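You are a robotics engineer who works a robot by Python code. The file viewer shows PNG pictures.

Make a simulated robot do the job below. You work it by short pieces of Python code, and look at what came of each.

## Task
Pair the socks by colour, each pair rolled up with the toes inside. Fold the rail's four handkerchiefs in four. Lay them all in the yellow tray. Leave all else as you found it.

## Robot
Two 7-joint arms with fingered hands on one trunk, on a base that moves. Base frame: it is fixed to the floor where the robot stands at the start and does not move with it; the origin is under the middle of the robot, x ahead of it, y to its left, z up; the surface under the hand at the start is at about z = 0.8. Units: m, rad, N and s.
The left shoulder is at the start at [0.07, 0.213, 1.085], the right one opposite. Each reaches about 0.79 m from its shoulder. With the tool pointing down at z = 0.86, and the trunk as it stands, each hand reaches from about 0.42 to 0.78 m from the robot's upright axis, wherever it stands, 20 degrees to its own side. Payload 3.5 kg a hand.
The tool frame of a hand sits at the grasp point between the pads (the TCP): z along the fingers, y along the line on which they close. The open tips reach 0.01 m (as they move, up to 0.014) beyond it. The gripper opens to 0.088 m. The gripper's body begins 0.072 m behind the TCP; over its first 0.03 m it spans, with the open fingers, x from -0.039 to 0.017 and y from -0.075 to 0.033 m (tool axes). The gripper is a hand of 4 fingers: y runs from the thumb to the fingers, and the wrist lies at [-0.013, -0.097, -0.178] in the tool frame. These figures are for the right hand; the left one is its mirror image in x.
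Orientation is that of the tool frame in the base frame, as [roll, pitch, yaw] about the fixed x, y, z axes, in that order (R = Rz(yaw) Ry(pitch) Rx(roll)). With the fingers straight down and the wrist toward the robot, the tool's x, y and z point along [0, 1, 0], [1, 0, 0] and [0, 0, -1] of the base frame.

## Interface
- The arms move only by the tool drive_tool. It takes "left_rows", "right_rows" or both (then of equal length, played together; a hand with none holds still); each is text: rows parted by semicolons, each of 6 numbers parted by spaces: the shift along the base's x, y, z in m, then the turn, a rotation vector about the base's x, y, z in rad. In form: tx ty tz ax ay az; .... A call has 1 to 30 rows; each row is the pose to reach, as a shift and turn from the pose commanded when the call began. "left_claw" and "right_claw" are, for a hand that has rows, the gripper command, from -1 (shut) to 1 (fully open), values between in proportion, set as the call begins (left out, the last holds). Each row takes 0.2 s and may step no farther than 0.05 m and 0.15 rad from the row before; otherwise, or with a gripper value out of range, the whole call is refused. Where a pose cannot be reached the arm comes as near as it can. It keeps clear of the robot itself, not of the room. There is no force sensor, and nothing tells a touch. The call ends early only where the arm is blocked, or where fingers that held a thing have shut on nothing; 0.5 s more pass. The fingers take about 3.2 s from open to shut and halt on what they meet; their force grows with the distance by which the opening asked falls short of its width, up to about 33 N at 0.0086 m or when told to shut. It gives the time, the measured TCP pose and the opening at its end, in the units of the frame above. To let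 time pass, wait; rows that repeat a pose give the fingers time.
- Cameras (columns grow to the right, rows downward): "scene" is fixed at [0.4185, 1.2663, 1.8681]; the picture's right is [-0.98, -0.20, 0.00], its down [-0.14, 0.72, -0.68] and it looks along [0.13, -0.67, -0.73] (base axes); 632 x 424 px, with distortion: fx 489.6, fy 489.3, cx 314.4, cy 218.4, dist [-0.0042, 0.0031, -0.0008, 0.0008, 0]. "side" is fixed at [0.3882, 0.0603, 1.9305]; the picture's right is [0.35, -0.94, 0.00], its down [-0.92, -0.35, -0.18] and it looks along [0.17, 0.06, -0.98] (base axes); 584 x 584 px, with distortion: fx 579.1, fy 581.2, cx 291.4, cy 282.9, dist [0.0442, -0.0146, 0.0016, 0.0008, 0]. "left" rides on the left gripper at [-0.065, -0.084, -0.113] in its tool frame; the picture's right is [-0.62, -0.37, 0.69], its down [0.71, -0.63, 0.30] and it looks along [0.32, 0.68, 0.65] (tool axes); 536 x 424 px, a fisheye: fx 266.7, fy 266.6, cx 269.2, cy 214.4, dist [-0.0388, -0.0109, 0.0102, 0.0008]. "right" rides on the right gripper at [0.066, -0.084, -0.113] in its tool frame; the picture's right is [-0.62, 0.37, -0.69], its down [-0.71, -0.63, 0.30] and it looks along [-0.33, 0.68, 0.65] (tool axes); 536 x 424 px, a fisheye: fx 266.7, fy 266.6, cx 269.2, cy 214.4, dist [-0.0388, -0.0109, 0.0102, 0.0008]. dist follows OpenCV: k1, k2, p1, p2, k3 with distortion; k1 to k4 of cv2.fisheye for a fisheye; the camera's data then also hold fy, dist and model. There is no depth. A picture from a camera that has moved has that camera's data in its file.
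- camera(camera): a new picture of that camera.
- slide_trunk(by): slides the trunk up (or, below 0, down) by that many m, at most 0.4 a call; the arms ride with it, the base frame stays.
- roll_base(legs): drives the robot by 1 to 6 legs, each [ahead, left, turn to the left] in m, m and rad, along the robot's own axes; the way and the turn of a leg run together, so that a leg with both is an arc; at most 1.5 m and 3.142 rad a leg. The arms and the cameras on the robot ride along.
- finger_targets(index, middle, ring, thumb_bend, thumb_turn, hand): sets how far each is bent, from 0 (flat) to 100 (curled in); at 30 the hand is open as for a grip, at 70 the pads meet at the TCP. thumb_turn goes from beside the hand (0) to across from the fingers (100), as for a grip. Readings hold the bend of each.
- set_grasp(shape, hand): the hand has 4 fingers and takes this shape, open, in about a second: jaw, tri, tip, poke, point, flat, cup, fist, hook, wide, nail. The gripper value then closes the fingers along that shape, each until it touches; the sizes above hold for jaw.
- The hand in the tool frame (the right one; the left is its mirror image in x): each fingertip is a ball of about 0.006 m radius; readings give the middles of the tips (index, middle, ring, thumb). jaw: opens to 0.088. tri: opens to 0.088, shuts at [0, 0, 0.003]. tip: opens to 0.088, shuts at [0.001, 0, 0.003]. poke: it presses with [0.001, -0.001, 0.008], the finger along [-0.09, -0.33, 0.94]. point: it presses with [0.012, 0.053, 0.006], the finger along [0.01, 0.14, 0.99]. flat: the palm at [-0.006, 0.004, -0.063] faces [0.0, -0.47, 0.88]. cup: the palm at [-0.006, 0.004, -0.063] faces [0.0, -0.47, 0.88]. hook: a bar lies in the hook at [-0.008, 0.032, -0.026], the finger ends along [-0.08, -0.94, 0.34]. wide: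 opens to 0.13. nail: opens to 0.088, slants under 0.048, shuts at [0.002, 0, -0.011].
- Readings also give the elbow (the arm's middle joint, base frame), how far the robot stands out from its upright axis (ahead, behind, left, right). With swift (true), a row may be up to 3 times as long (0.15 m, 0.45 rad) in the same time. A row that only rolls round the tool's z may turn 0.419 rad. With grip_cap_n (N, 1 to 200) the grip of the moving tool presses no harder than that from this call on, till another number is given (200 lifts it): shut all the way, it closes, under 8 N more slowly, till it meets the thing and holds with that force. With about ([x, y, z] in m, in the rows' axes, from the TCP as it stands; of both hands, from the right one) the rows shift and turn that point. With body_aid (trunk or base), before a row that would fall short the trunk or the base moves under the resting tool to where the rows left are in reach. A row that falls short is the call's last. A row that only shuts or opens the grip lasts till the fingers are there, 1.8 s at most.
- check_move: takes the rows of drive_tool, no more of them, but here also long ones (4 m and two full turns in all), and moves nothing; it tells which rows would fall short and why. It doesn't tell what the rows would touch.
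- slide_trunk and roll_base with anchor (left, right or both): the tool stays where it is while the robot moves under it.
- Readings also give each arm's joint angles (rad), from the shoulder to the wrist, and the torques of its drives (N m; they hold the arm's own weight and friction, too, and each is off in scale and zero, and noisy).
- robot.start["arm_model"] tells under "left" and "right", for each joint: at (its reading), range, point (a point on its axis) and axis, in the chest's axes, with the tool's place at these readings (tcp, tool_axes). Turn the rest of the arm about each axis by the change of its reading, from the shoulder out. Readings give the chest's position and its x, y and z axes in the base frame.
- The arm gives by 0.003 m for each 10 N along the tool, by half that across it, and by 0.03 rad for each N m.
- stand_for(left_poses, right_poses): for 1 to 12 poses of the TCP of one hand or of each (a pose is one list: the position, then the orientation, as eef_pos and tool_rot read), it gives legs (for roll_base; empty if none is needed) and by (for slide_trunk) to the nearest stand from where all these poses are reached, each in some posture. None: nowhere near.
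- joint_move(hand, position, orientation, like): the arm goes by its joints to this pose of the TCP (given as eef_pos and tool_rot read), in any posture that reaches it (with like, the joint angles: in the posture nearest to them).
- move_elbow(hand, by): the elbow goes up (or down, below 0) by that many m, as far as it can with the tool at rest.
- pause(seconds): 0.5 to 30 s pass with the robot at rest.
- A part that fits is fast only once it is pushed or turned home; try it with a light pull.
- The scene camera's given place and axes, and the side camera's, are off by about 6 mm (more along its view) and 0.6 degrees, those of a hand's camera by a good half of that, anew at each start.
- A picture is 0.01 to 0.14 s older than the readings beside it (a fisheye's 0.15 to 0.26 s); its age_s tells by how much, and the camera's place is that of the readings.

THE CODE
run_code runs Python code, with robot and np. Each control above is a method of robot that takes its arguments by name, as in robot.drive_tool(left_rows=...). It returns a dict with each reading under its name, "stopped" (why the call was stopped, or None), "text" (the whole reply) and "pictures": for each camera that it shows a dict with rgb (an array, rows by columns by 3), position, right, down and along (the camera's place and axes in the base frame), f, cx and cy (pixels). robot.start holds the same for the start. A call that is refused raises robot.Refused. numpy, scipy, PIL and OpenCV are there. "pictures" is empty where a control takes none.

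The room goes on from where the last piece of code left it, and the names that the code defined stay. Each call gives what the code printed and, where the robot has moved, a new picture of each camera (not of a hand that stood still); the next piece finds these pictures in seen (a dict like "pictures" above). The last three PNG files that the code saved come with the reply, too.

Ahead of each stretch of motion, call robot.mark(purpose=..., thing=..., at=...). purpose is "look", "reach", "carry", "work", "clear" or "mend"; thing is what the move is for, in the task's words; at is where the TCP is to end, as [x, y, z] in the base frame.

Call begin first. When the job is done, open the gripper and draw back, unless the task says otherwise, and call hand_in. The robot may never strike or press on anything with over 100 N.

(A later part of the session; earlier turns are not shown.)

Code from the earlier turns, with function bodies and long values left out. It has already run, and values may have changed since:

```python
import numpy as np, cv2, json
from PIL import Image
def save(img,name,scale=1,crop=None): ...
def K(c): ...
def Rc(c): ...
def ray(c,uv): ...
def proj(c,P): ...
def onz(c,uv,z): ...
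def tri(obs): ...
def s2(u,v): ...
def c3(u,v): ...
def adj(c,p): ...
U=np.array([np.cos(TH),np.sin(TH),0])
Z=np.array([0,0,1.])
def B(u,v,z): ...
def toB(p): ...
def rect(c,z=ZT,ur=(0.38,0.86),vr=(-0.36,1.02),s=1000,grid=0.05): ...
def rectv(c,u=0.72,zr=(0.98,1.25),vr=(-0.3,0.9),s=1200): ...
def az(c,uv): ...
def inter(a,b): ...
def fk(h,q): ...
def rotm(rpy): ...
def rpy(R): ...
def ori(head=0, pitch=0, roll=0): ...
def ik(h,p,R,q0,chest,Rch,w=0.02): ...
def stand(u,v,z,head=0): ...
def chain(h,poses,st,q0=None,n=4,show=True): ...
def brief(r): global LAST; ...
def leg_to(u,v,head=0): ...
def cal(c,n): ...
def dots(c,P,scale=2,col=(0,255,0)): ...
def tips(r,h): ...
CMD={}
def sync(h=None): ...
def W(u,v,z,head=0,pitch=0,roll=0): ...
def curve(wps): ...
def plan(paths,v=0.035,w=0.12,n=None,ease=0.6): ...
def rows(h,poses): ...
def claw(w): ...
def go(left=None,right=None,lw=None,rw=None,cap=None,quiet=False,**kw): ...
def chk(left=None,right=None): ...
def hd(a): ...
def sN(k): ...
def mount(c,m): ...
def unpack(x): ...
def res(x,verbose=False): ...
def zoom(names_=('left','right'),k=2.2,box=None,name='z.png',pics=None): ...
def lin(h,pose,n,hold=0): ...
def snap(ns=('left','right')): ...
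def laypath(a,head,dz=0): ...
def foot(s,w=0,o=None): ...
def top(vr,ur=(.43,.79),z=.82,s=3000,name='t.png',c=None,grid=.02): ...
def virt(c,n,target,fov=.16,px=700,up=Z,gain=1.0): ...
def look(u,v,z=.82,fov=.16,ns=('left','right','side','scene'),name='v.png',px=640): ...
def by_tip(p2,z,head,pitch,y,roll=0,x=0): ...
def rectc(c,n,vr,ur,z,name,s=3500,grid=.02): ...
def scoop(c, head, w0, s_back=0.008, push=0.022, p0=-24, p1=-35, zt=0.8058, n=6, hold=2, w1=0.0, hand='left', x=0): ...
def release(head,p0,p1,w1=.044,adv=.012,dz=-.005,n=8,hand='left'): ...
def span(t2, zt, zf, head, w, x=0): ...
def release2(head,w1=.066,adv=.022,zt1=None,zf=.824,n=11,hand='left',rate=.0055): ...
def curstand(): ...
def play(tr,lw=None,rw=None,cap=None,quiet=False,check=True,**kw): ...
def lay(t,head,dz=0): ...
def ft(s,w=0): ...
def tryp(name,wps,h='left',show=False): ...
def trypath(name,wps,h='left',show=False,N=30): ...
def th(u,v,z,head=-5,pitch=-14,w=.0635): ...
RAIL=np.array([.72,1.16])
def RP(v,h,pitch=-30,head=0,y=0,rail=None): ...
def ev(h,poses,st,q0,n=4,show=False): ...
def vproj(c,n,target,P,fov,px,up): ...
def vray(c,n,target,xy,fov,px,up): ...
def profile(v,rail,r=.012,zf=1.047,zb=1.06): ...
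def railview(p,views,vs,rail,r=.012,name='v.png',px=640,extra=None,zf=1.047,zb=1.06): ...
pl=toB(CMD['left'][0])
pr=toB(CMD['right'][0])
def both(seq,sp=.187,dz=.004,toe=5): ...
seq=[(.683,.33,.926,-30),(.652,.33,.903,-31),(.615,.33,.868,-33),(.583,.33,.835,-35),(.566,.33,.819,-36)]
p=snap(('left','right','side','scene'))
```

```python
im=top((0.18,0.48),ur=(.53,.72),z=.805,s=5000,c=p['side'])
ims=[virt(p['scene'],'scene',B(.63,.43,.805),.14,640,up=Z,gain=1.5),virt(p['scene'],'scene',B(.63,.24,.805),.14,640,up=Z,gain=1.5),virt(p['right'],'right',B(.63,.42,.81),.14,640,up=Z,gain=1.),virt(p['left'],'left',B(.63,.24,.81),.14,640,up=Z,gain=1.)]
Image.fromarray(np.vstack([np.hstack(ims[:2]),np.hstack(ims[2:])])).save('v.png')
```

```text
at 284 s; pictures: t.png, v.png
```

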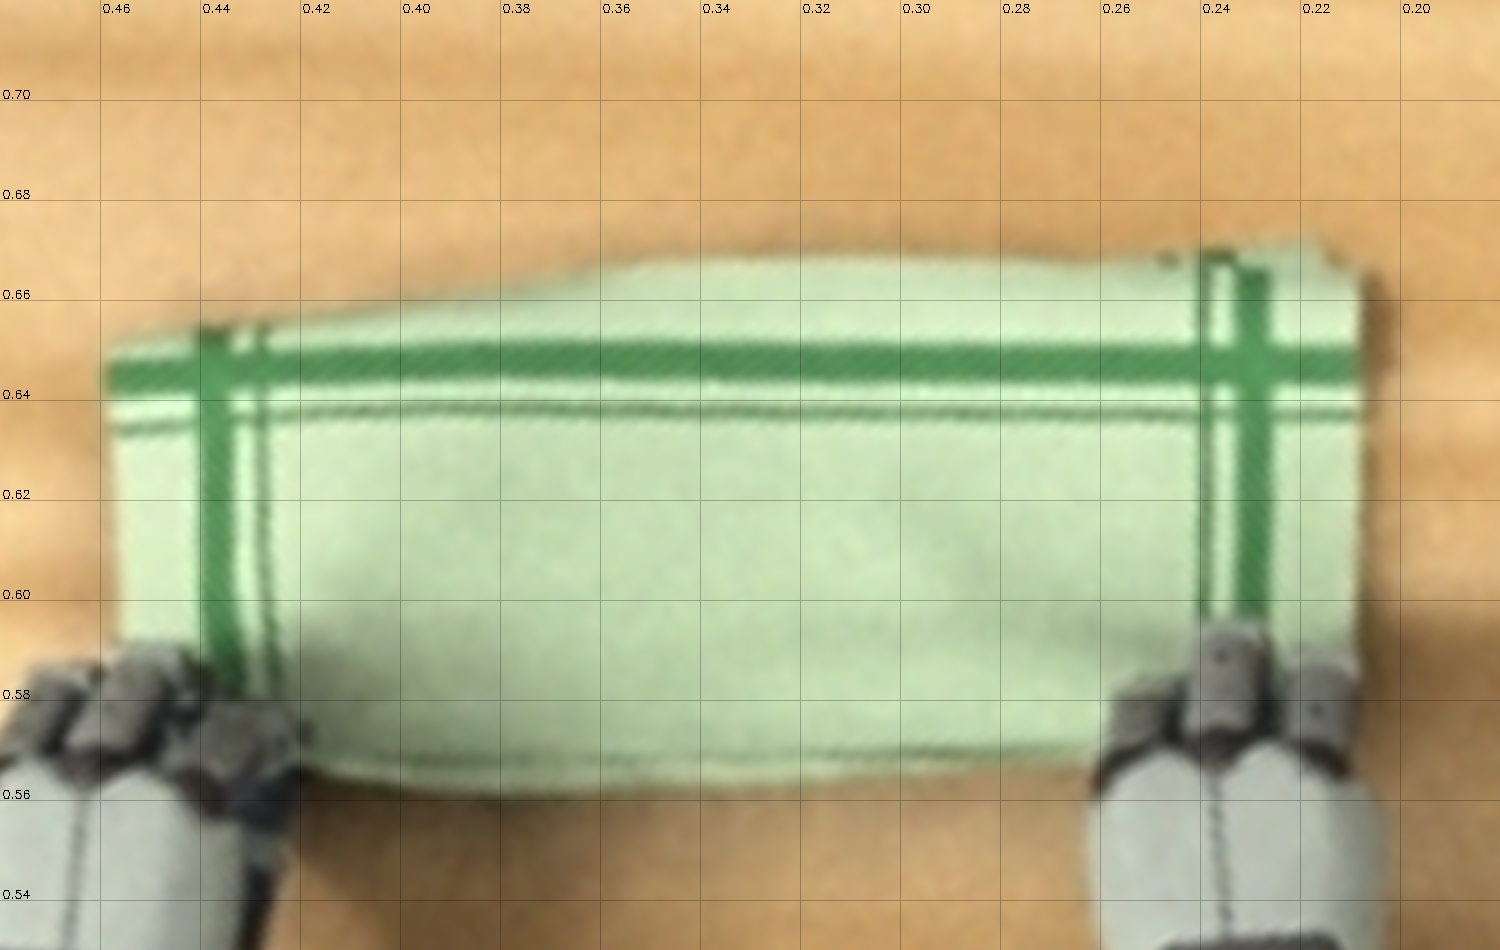

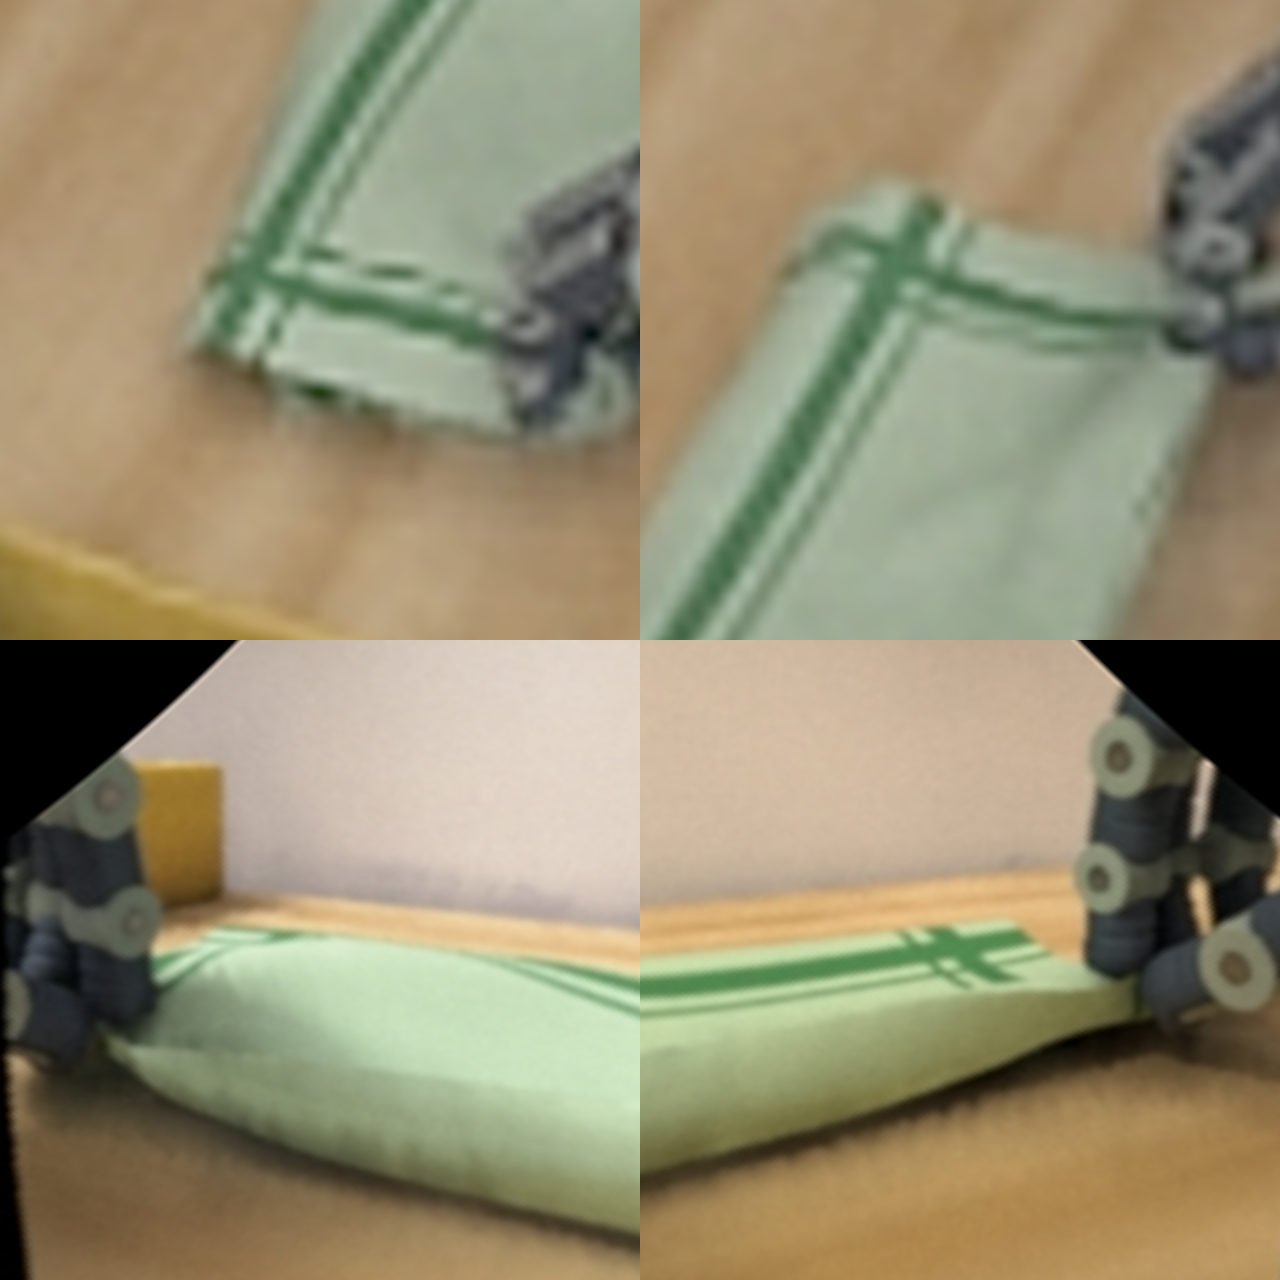

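```python
robot.mark(purpose='mend',thing='green handkerchief',at=W(.555,.4235,.82)[0].tolist())
seq=[(.61,.33,.875,-34),(.67,.33,.925,-32),(.725,.33,.938,-32),(.738,.33,.925,-32),(.715,.33,.913,-32),(.665,.33,.906,-32)]
r=go(**both(seq,sp=.190,dz=.003),v=.02)
p=snap(('left','right','side','scene'))
railview(p,[('left',.36,.85,.3),('right',.30,.85,.3),('side',.33,.85,.35),('scene',.36,.85,.3)],[],(.68,0))
```

```text
t 289.4 stopped None
  left uvz [0.665  0.4251 0.9074] head/pitch/roll [ -5.1 -32.2  -0.1] w 0.0022 q [ 1.94  0.21  0.49  1.76  0.18  0.98 -0.38] elb [0.39 0.58 1.26]
  right uvz [0.6659 0.2342 0.9042] head/pitch/roll [  4.9 -32.1  -0.2] w 0.0034 q [ 1.96  0.05  0.43  1.73  0.32  0.96 -0.12] elb [0.39 0.1  1.26]
  lag left [ 0.   0.1 -0.1] mm [-0.1 -0.2 -0.1] tips [ 4.6  3.3  3.4  1.7  3.4  0.  -6.3  1.1] bend [70.0, 71.0, 71.0, 68.0, 100.0]
  lag right [ 0.9 -0.8 -0.3] mm [-0.2 -0.1 -0.1] tips [ 4.5  2.6  3.8  3.1  0.9 -1.2 -8.   0.7] bend [71.0, 70.0, 72.0, 67.0, 100.0]
at 290 s; pictures: scene, right, left, side, v.png
```

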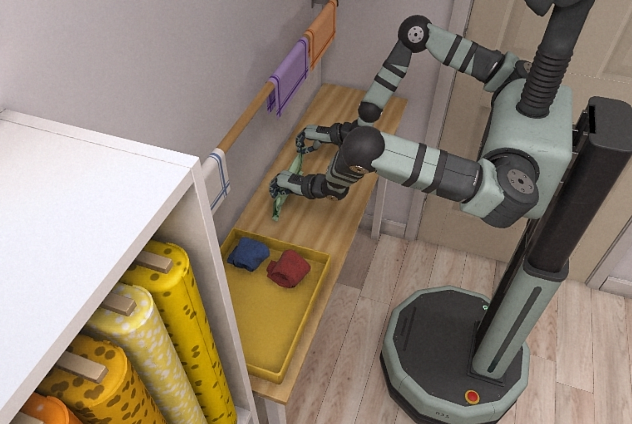

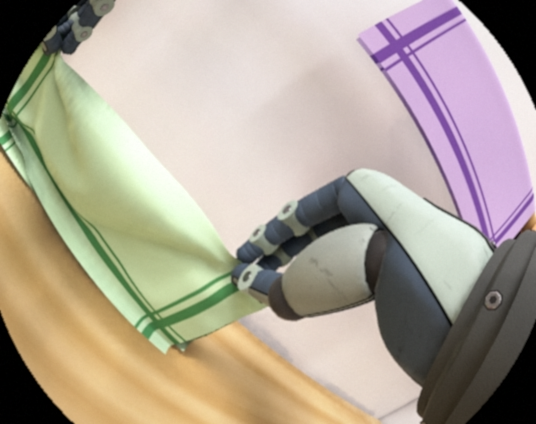

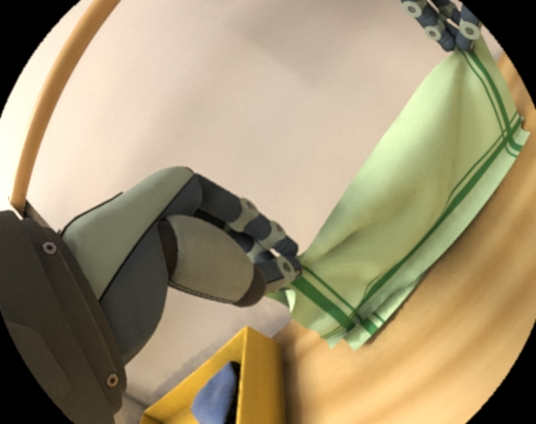

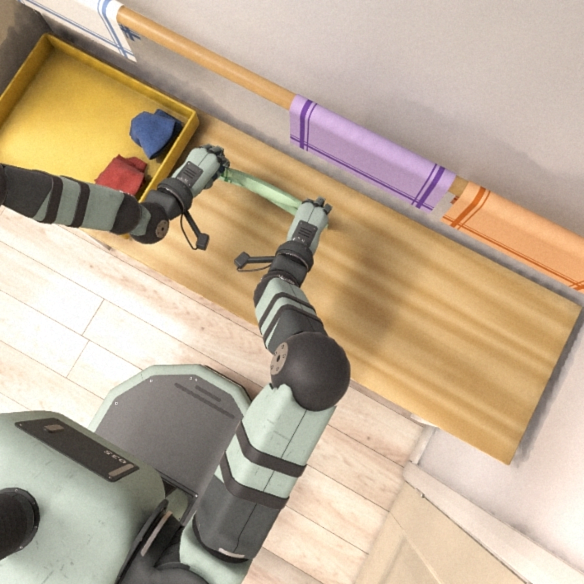

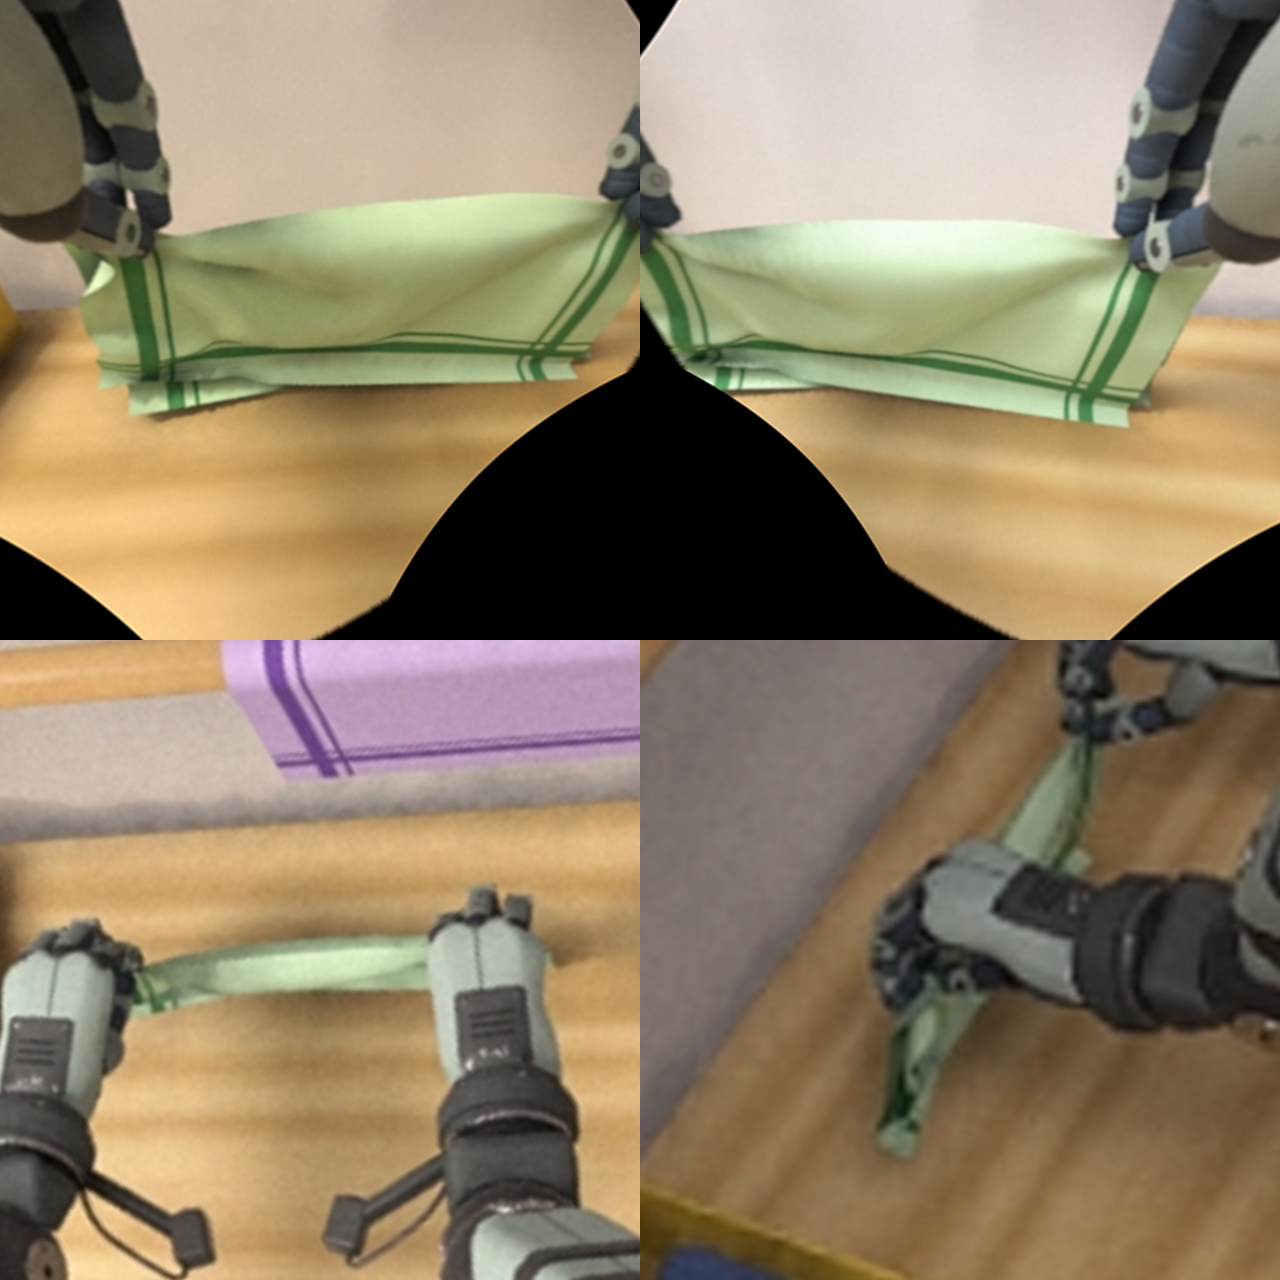

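```python
seq=[(.635,.33,.914,-26),(.585,.33,.915,-18)]
r=go(**both(seq,sp=.190,dz=.003),v=.02,quiet=True)
p=snap(('left','right','side','scene'))
railview(p,[('left',.36,.85,.3),('right',.30,.85,.3),('side',.33,.85,.35),('scene',.36,.85,.3)],[],(.59,0))
```

```text
at 295 s; pictures: scene, right, left, side, v.png
```

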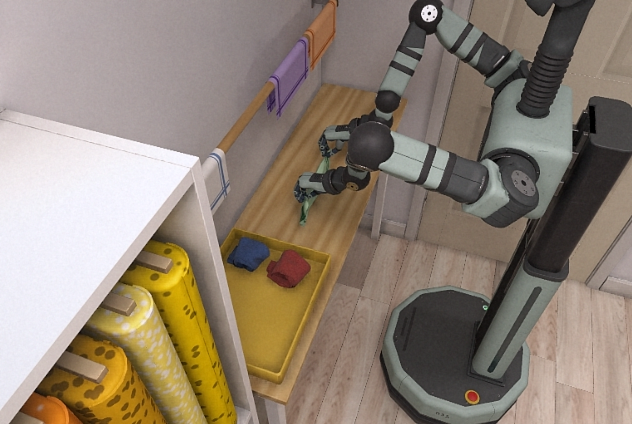

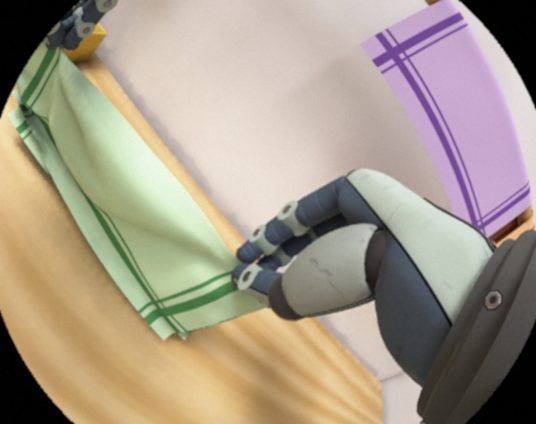

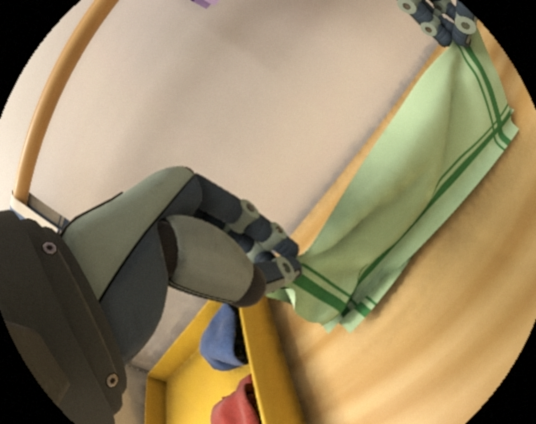

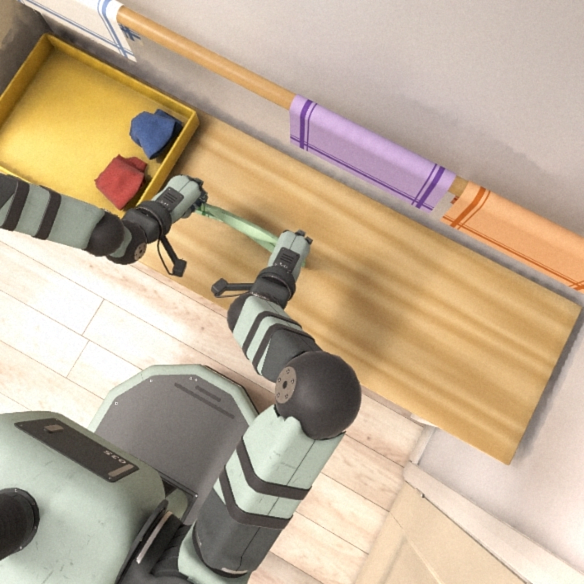

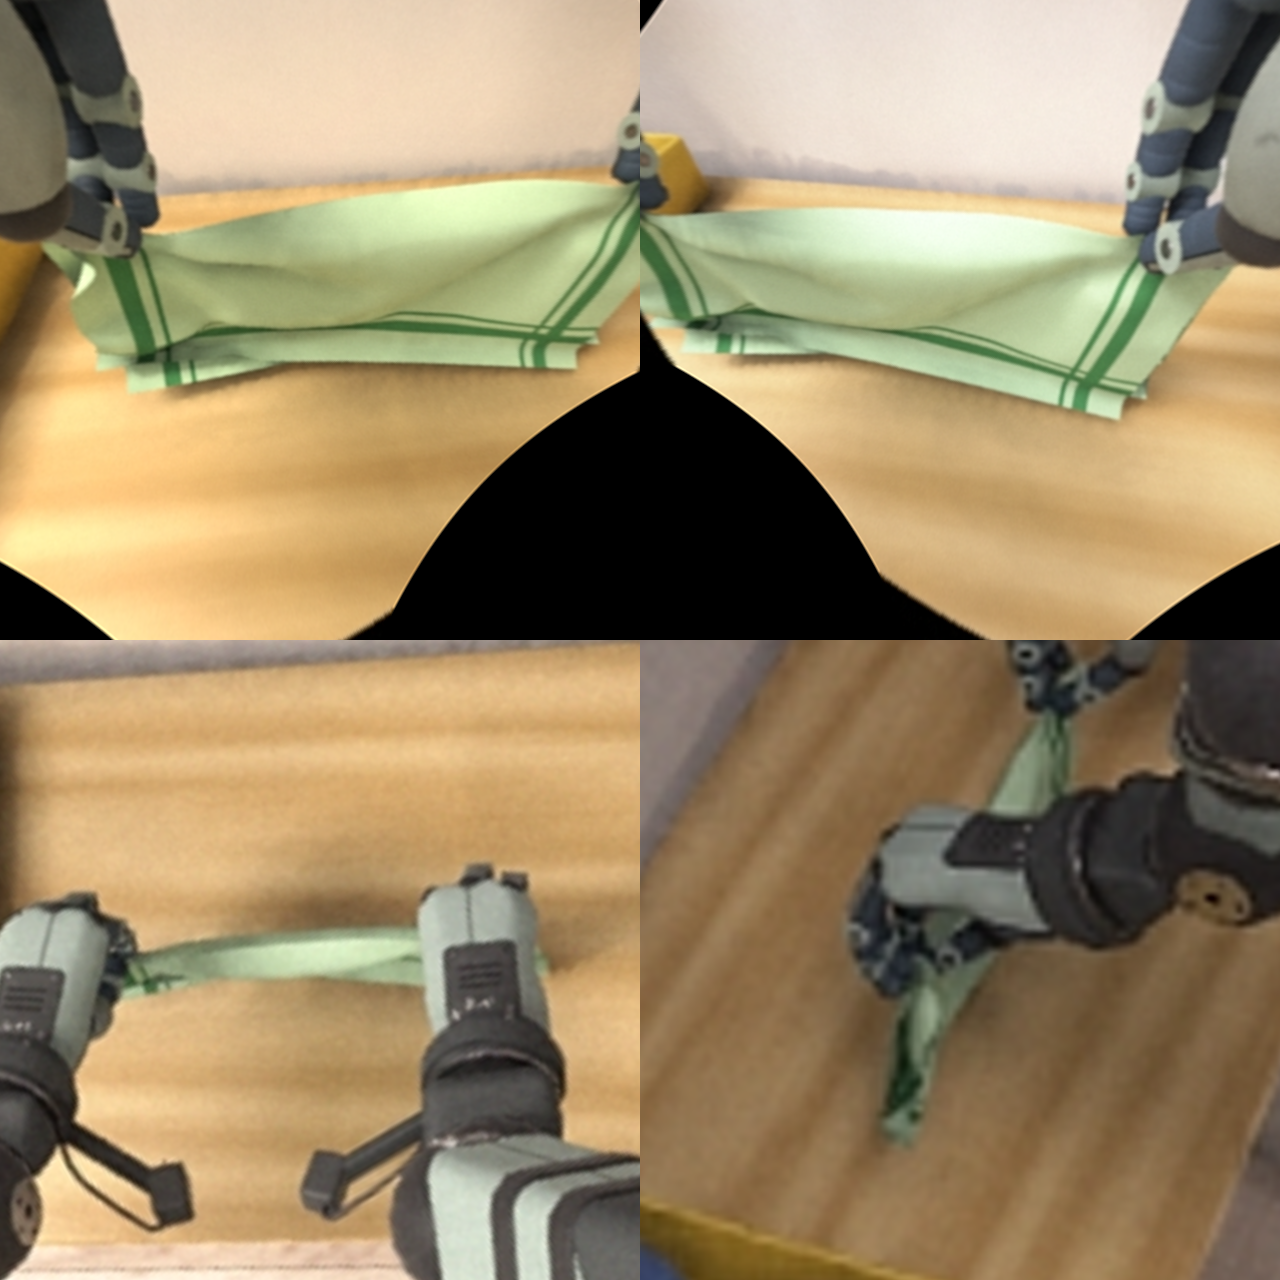

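```python
robot.mark(purpose='work',thing='green handkerchief',at=W(.695,.425,.82)[0].tolist())
seq=[(.615,.33,.903,-10),(.648,.33,.872,0),(.678,.33,.838,10),(.697,.33,.820,15)]
r=go(**both(seq,sp=.191,dz=.003),v=.018)
p=snap(('left','right','side','scene'))
railview(p,[('left',.36,.81,.3),('right',.30,.81,.3),('side',.33,.81,.35),('scene',.36,.81,.3)],[],(.64,0))
```

```text
t 298.9 stopped None
  left uvz [0.6963 0.4257 0.8214] head/pitch/roll [-4.9 14.8  0. ] w 0.0014 q [ 1.61 -0.04  0.59  0.69  0.59 -0.41 -0.52] elb [0.4  0.5  1.16]
  right uvz [0.6971 0.2333 0.8179] head/pitch/roll [ 5.3 15.2  0. ] w 0.0032 q [ 1.61 -0.12  0.43  0.65  0.47 -0.49 -0.36] elb [0.4  0.15 1.16]
  lag left [-0.7  0.2 -0.1] mm [-0.  -0.2  0.1] tips [ 3.9  4.5  3.4  1.7  3.4  0.  -5.8  1.3] bend [70.0, 71.0, 71.0, 68.0, 100.0]
  lag right [ 0.1 -1.2 -0.6] mm [-0.   0.2  0.3] tips [ 5.   2.9  3.8  3.1  0.9 -1.2 -8.   0.7] bend [71.0, 70.0, 72.0, 67.0, 100.0]
at 299 s; pictures: scene, right, left, side, v.png
```

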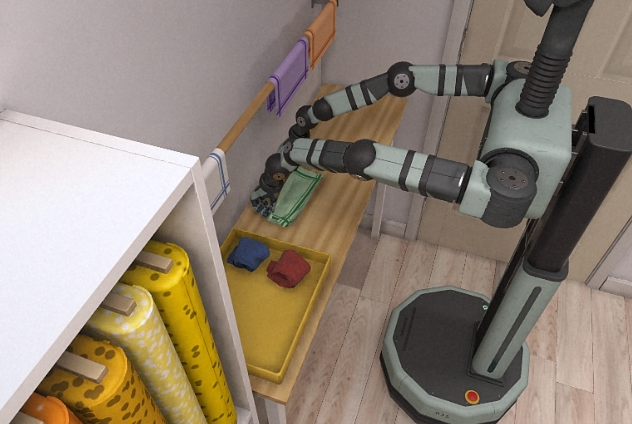

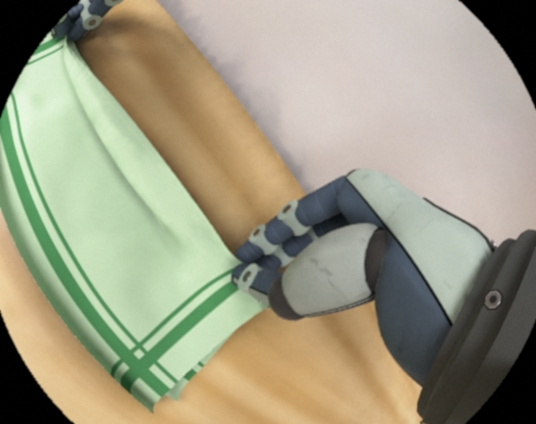

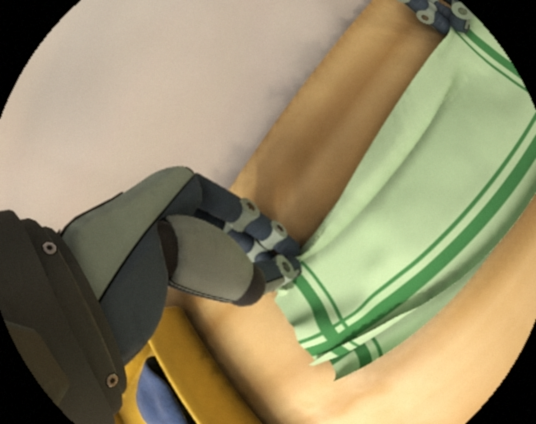

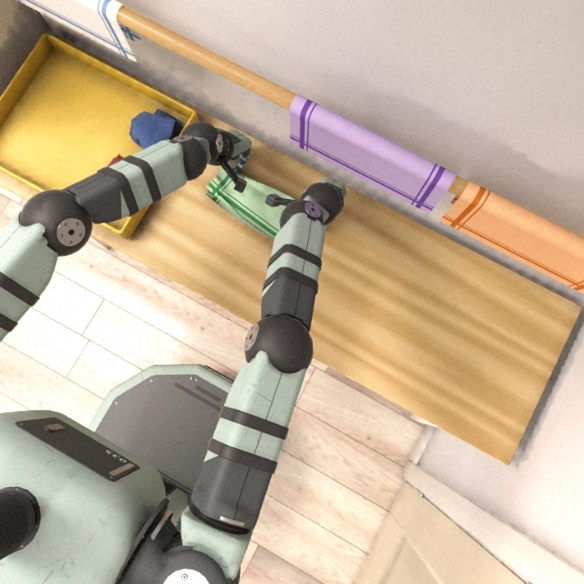

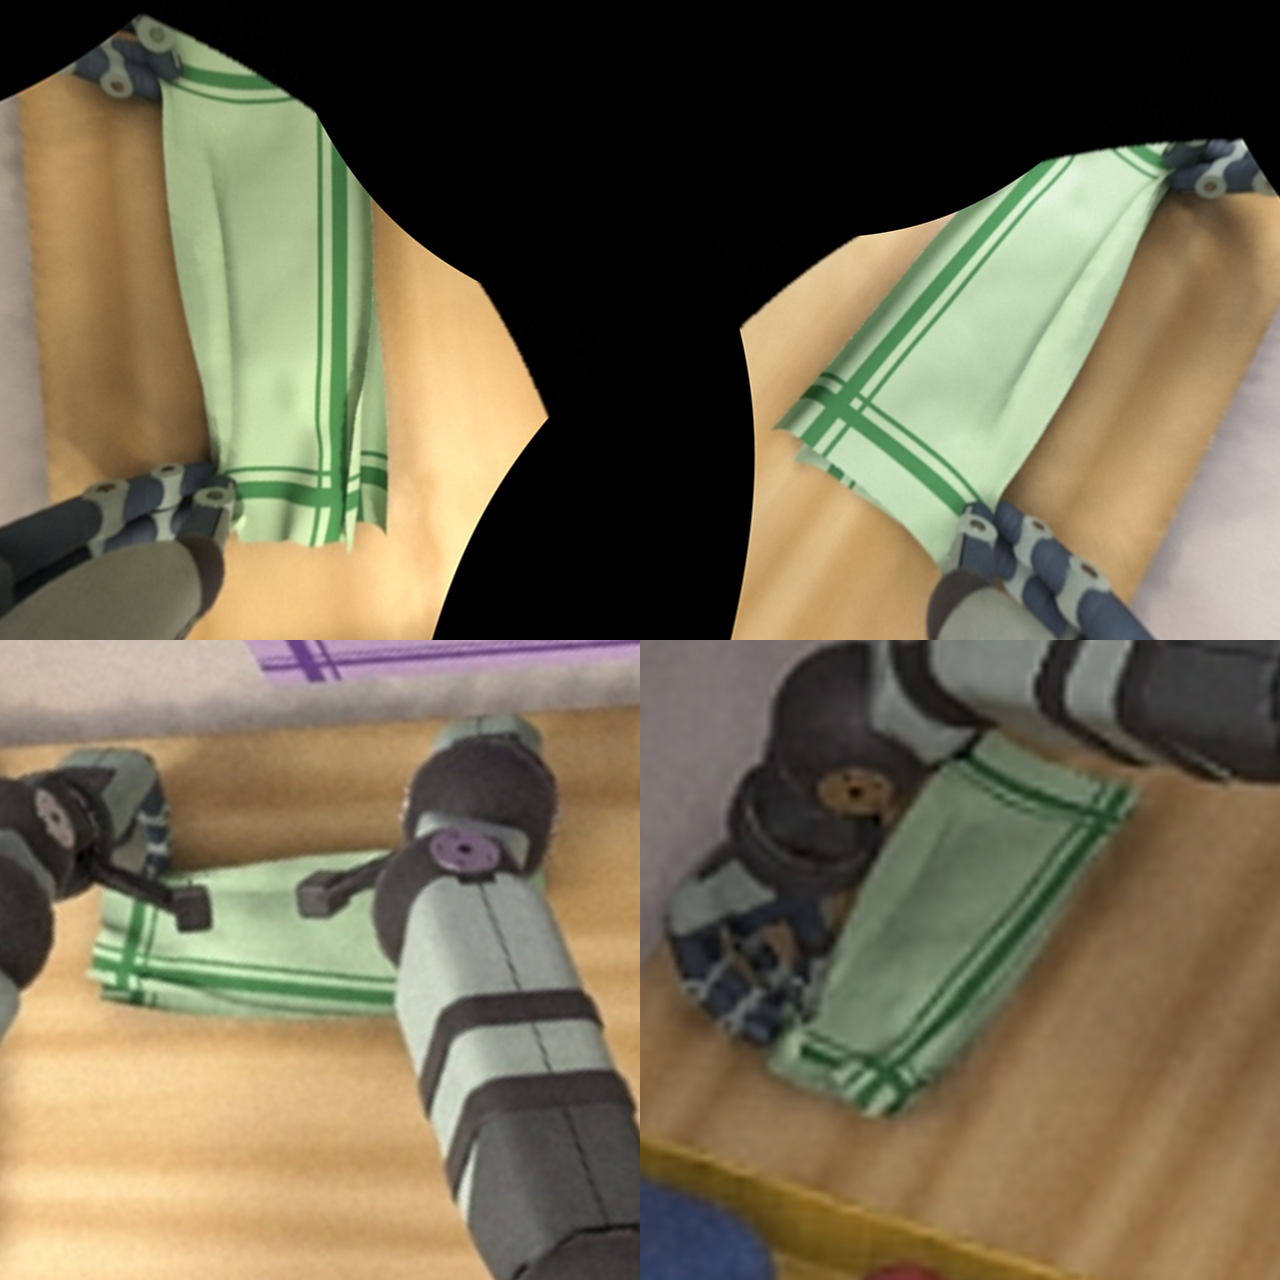

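```python
rectc(p['left'],'left',(0.18,0.48),(.57,.73),.81,'a.png',5000)
rectc(p['right'],'right',(0.18,0.48),(.57,.73),.81,'b.png',5000)
ims=[virt(p['scene'],'scene',B(.655,.44,.81),.12,640,up=Z,gain=1.5),virt(p['side'],'side',B(.655,.43,.81),.12,640,up=U,gain=1.),virt(p['left'],'left',B(.655,.43,.81),.12,640,up=U,gain=.8),virt(p['right'],'right',B(.65,.23,.81),.12,640,up=U,gain=.8)]
Image.fromarray(np.vstack([np.hstack(ims[:2]),np.hstack(ims[2:])])).save('v.png')
```

```text
at 299 s; pictures: a.png, b.png, v.png
```

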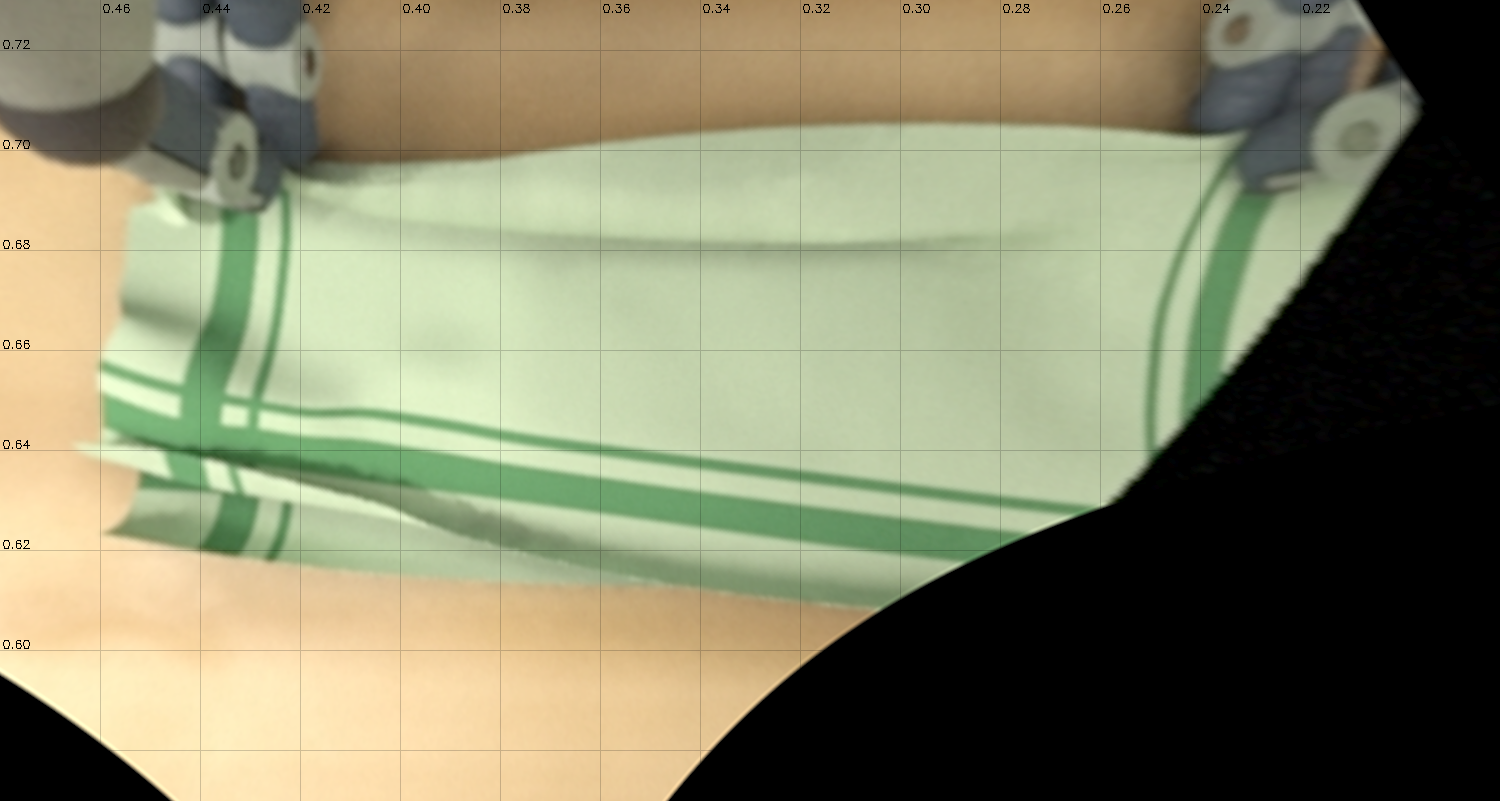

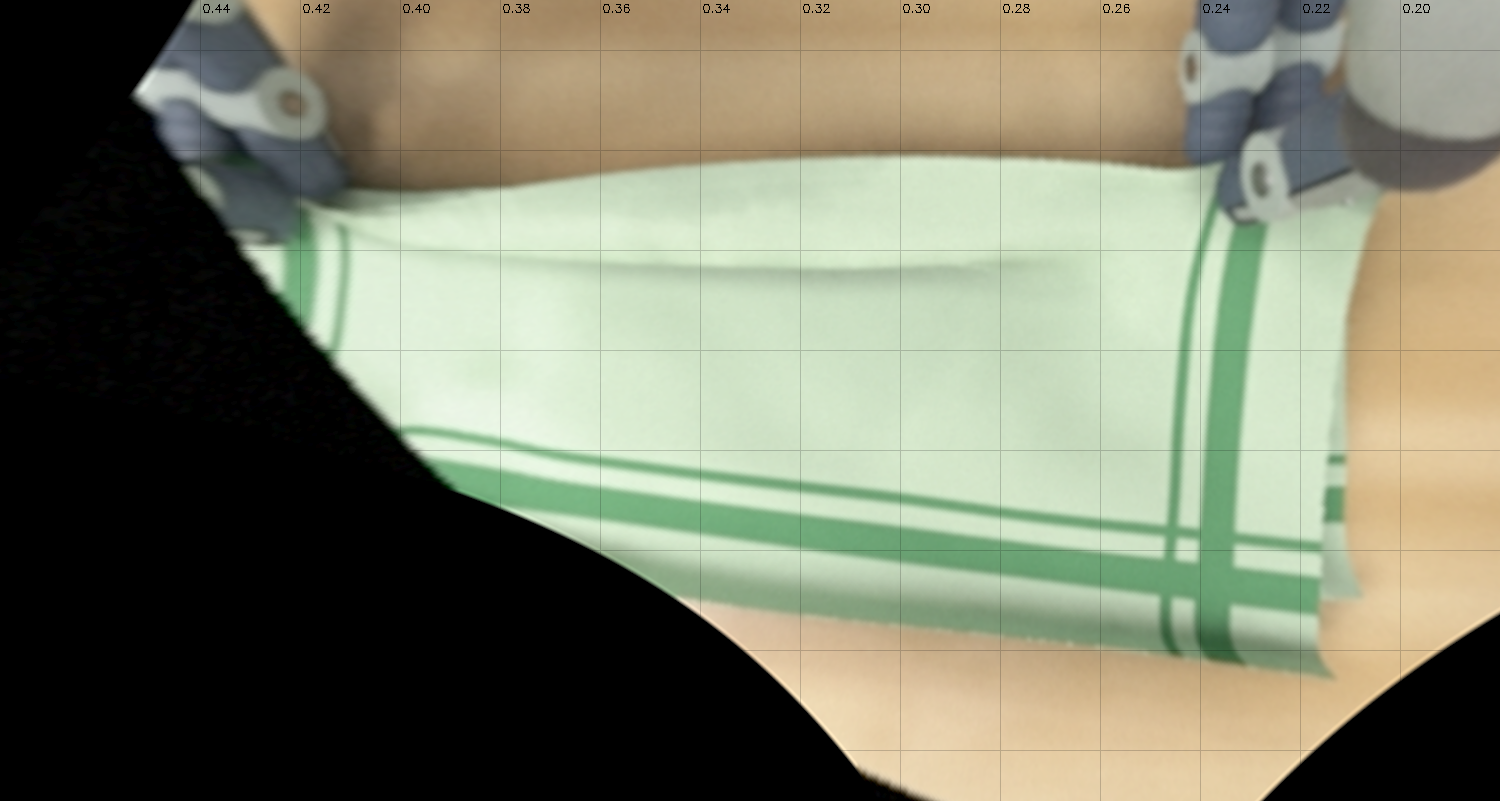

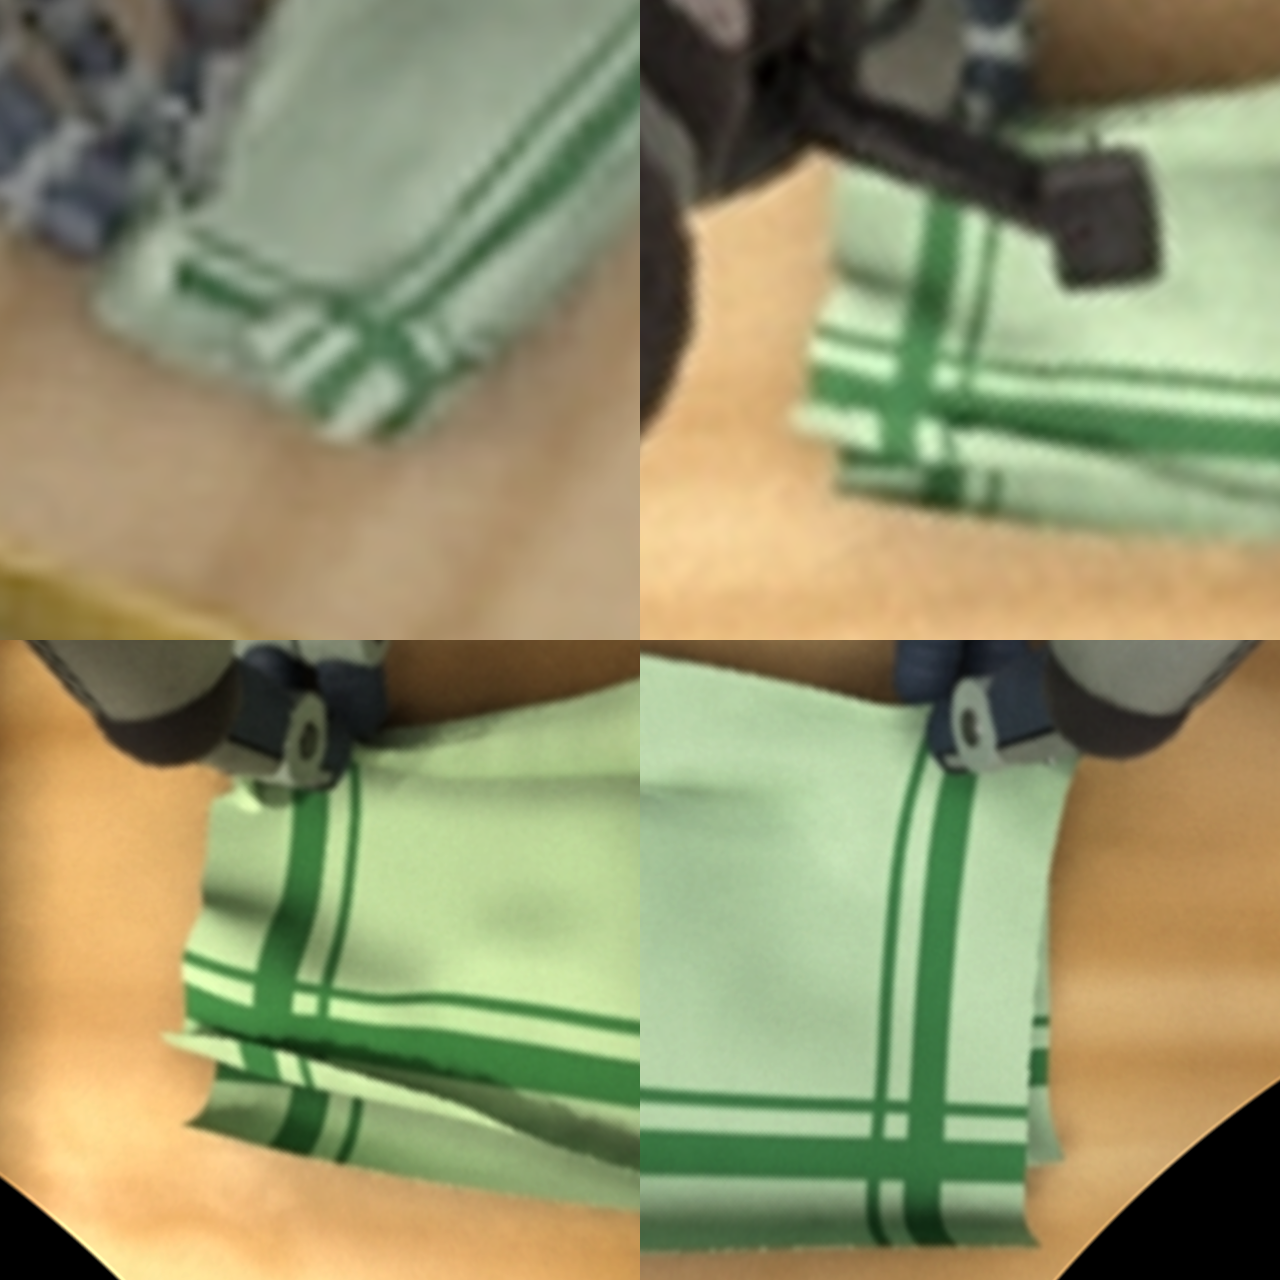

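```python
r=robot.pause(seconds=6)
p2=snap(('left','right','side','scene'))
ims=[virt(p2['scene'],'scene',B(.655,.44,.81),.12,640,up=Z,gain=1.5),virt(p2['side'],'side',B(.655,.43,.81),.12,640,up=U,gain=1.),virt(p2['left'],'left',B(.655,.43,.81),.12,640,up=U,gain=.8),virt(p2['right'],'right',B(.65,.23,.81),.12,640,up=U,gain=.8)]
Image.fromarray(np.vstack([np.hstack(ims[:2]),np.hstack(ims[2:])])).save('v.png')
```

```text
at 309 s; pictures: scene, side, v.png
```

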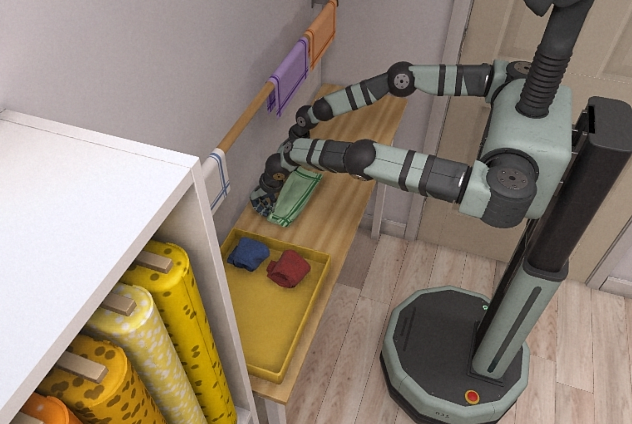

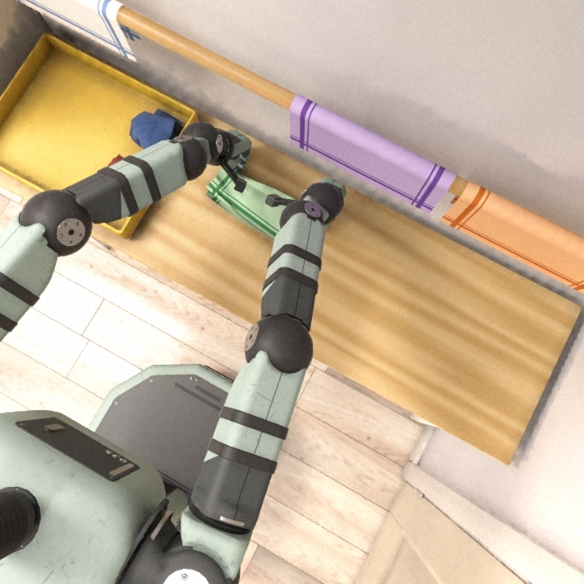

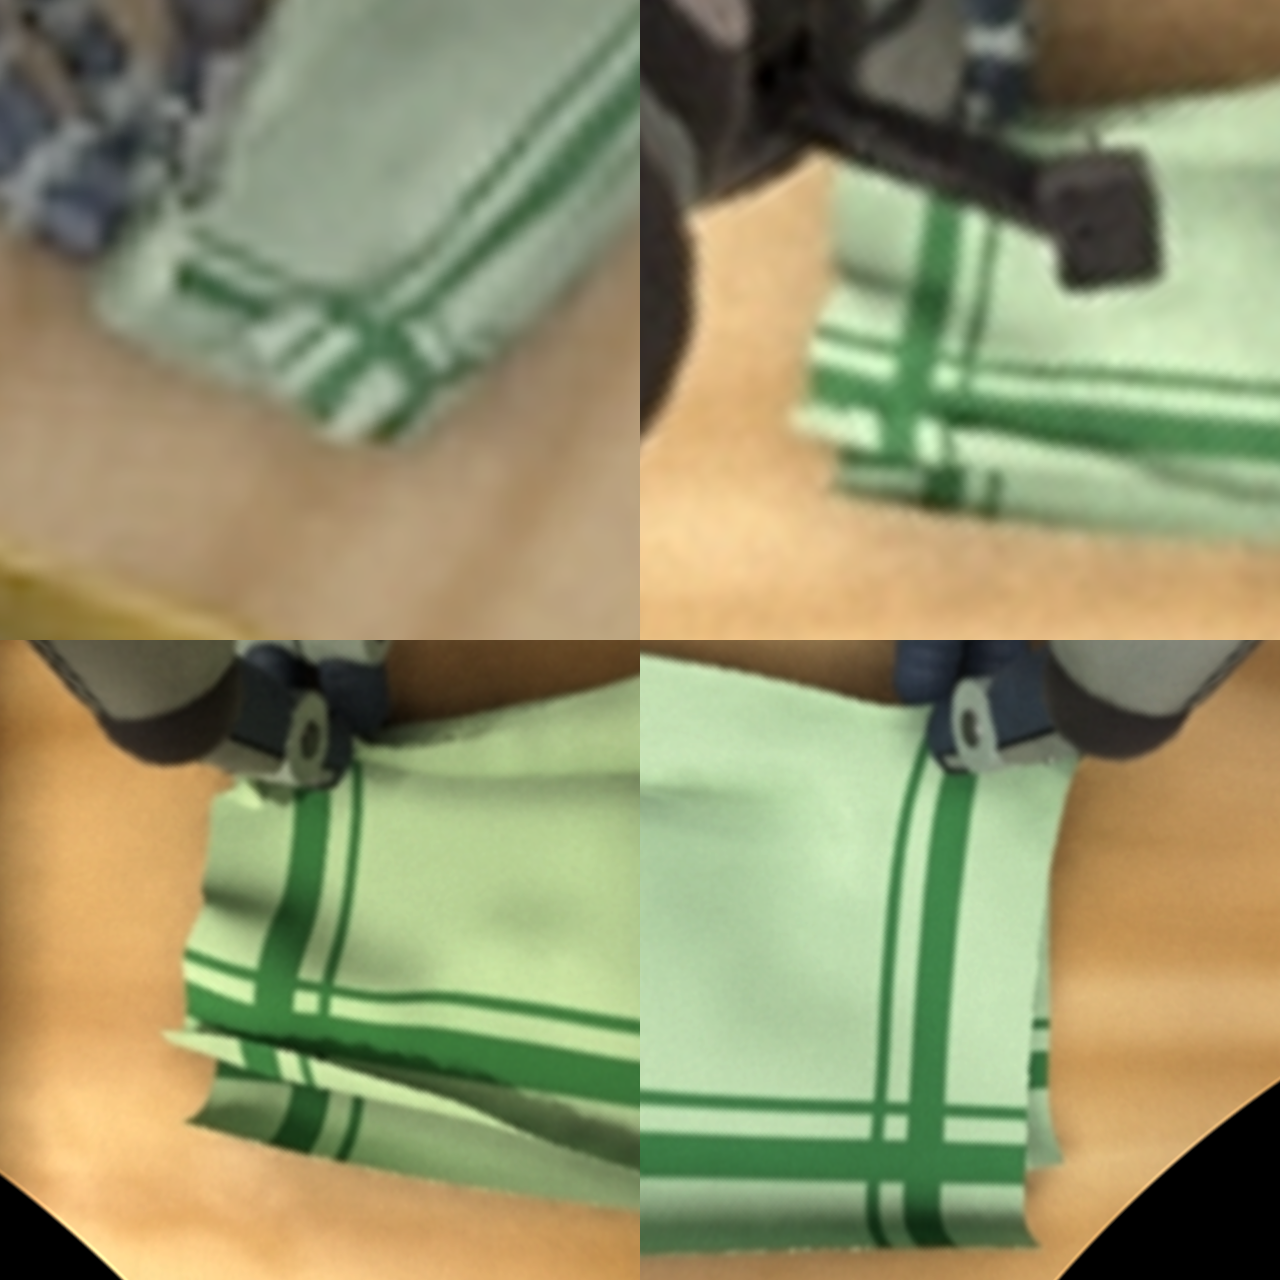

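```python
robot.mark(purpose='clear',thing='green handkerchief',at=W(.69,.425,.84)[0].tolist())
A=both([(.700,.33,.818,12)],sp=.191,dz=.003)
r=play({h:lin(h,A[h][0],4,1) for h in A},lw=.02,rw=.02,cap=200,quiet=True)
r=go(left=[W(.703,.426,.838,-5,6),W(.685,.428,.848,-3,0)],right=[W(.703,.234,.836,5,6),W(.685,.232,.846,3,0)],v=.012)
p=snap(('left','right','side','scene'))
rectc(p['left'],'left',(0.18,0.48),(.57,.73),.808,'a.png',5000)
ims=[virt(p['scene'],'scene',B(.655,.44,.81),.14,640,up=Z,gain=1.5),virt(p['side'],'side',B(.655,.33,.81),.3,640,up=U,gain=1.),virt(p['left'],'left',B(.655,.43,.81),.14,640,up=Z,gain=.8),virt(p['right'],'right',B(.65,.23,.81),.14,640,up=Z,gain=.8)]
Image.fromarray(np.vstack([np.hstack(ims[:2]),np.hstack(ims[2:])])).save('v.png')
```

```text
t 311.9 stopped None
  left uvz [0.6837 0.4282 0.8483] head/pitch/roll [-3.1  0.1 -0.2] w 0.0198 q [ 1.79  0.17  0.7   1.26  0.54  0.15 -0.42] elb [0.4  0.57 1.22]
  right uvz [0.6852 0.2319 0.8461] head/pitch/roll [3.1 0.3 0.1] w 0.0182 q [ 1.82  0.04  0.56  1.23  0.46  0.09 -0.27] elb [0.4  0.11 1.22]
  lag left [-1.3  0.2  0.3] mm [-0.2  0.1 -0.1] tips [ 16.5   2.5  16.4   2.4  17.4   0.6 -16.8   2.8] bend [61.0, 61.0, 61.0, 61.0, 100.0]
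  lag right [ 0.2 -0.1  0.1] mm [0.1 0.3 0.1] tips [ 16.1   3.9  17.    3.2  17.3  -0.3 -17.6   3.2] bend [60.0, 61.0, 61.0, 63.0, 100.0]
at 312 s; pictures: scene, right, left, side, a.png, v.png
```

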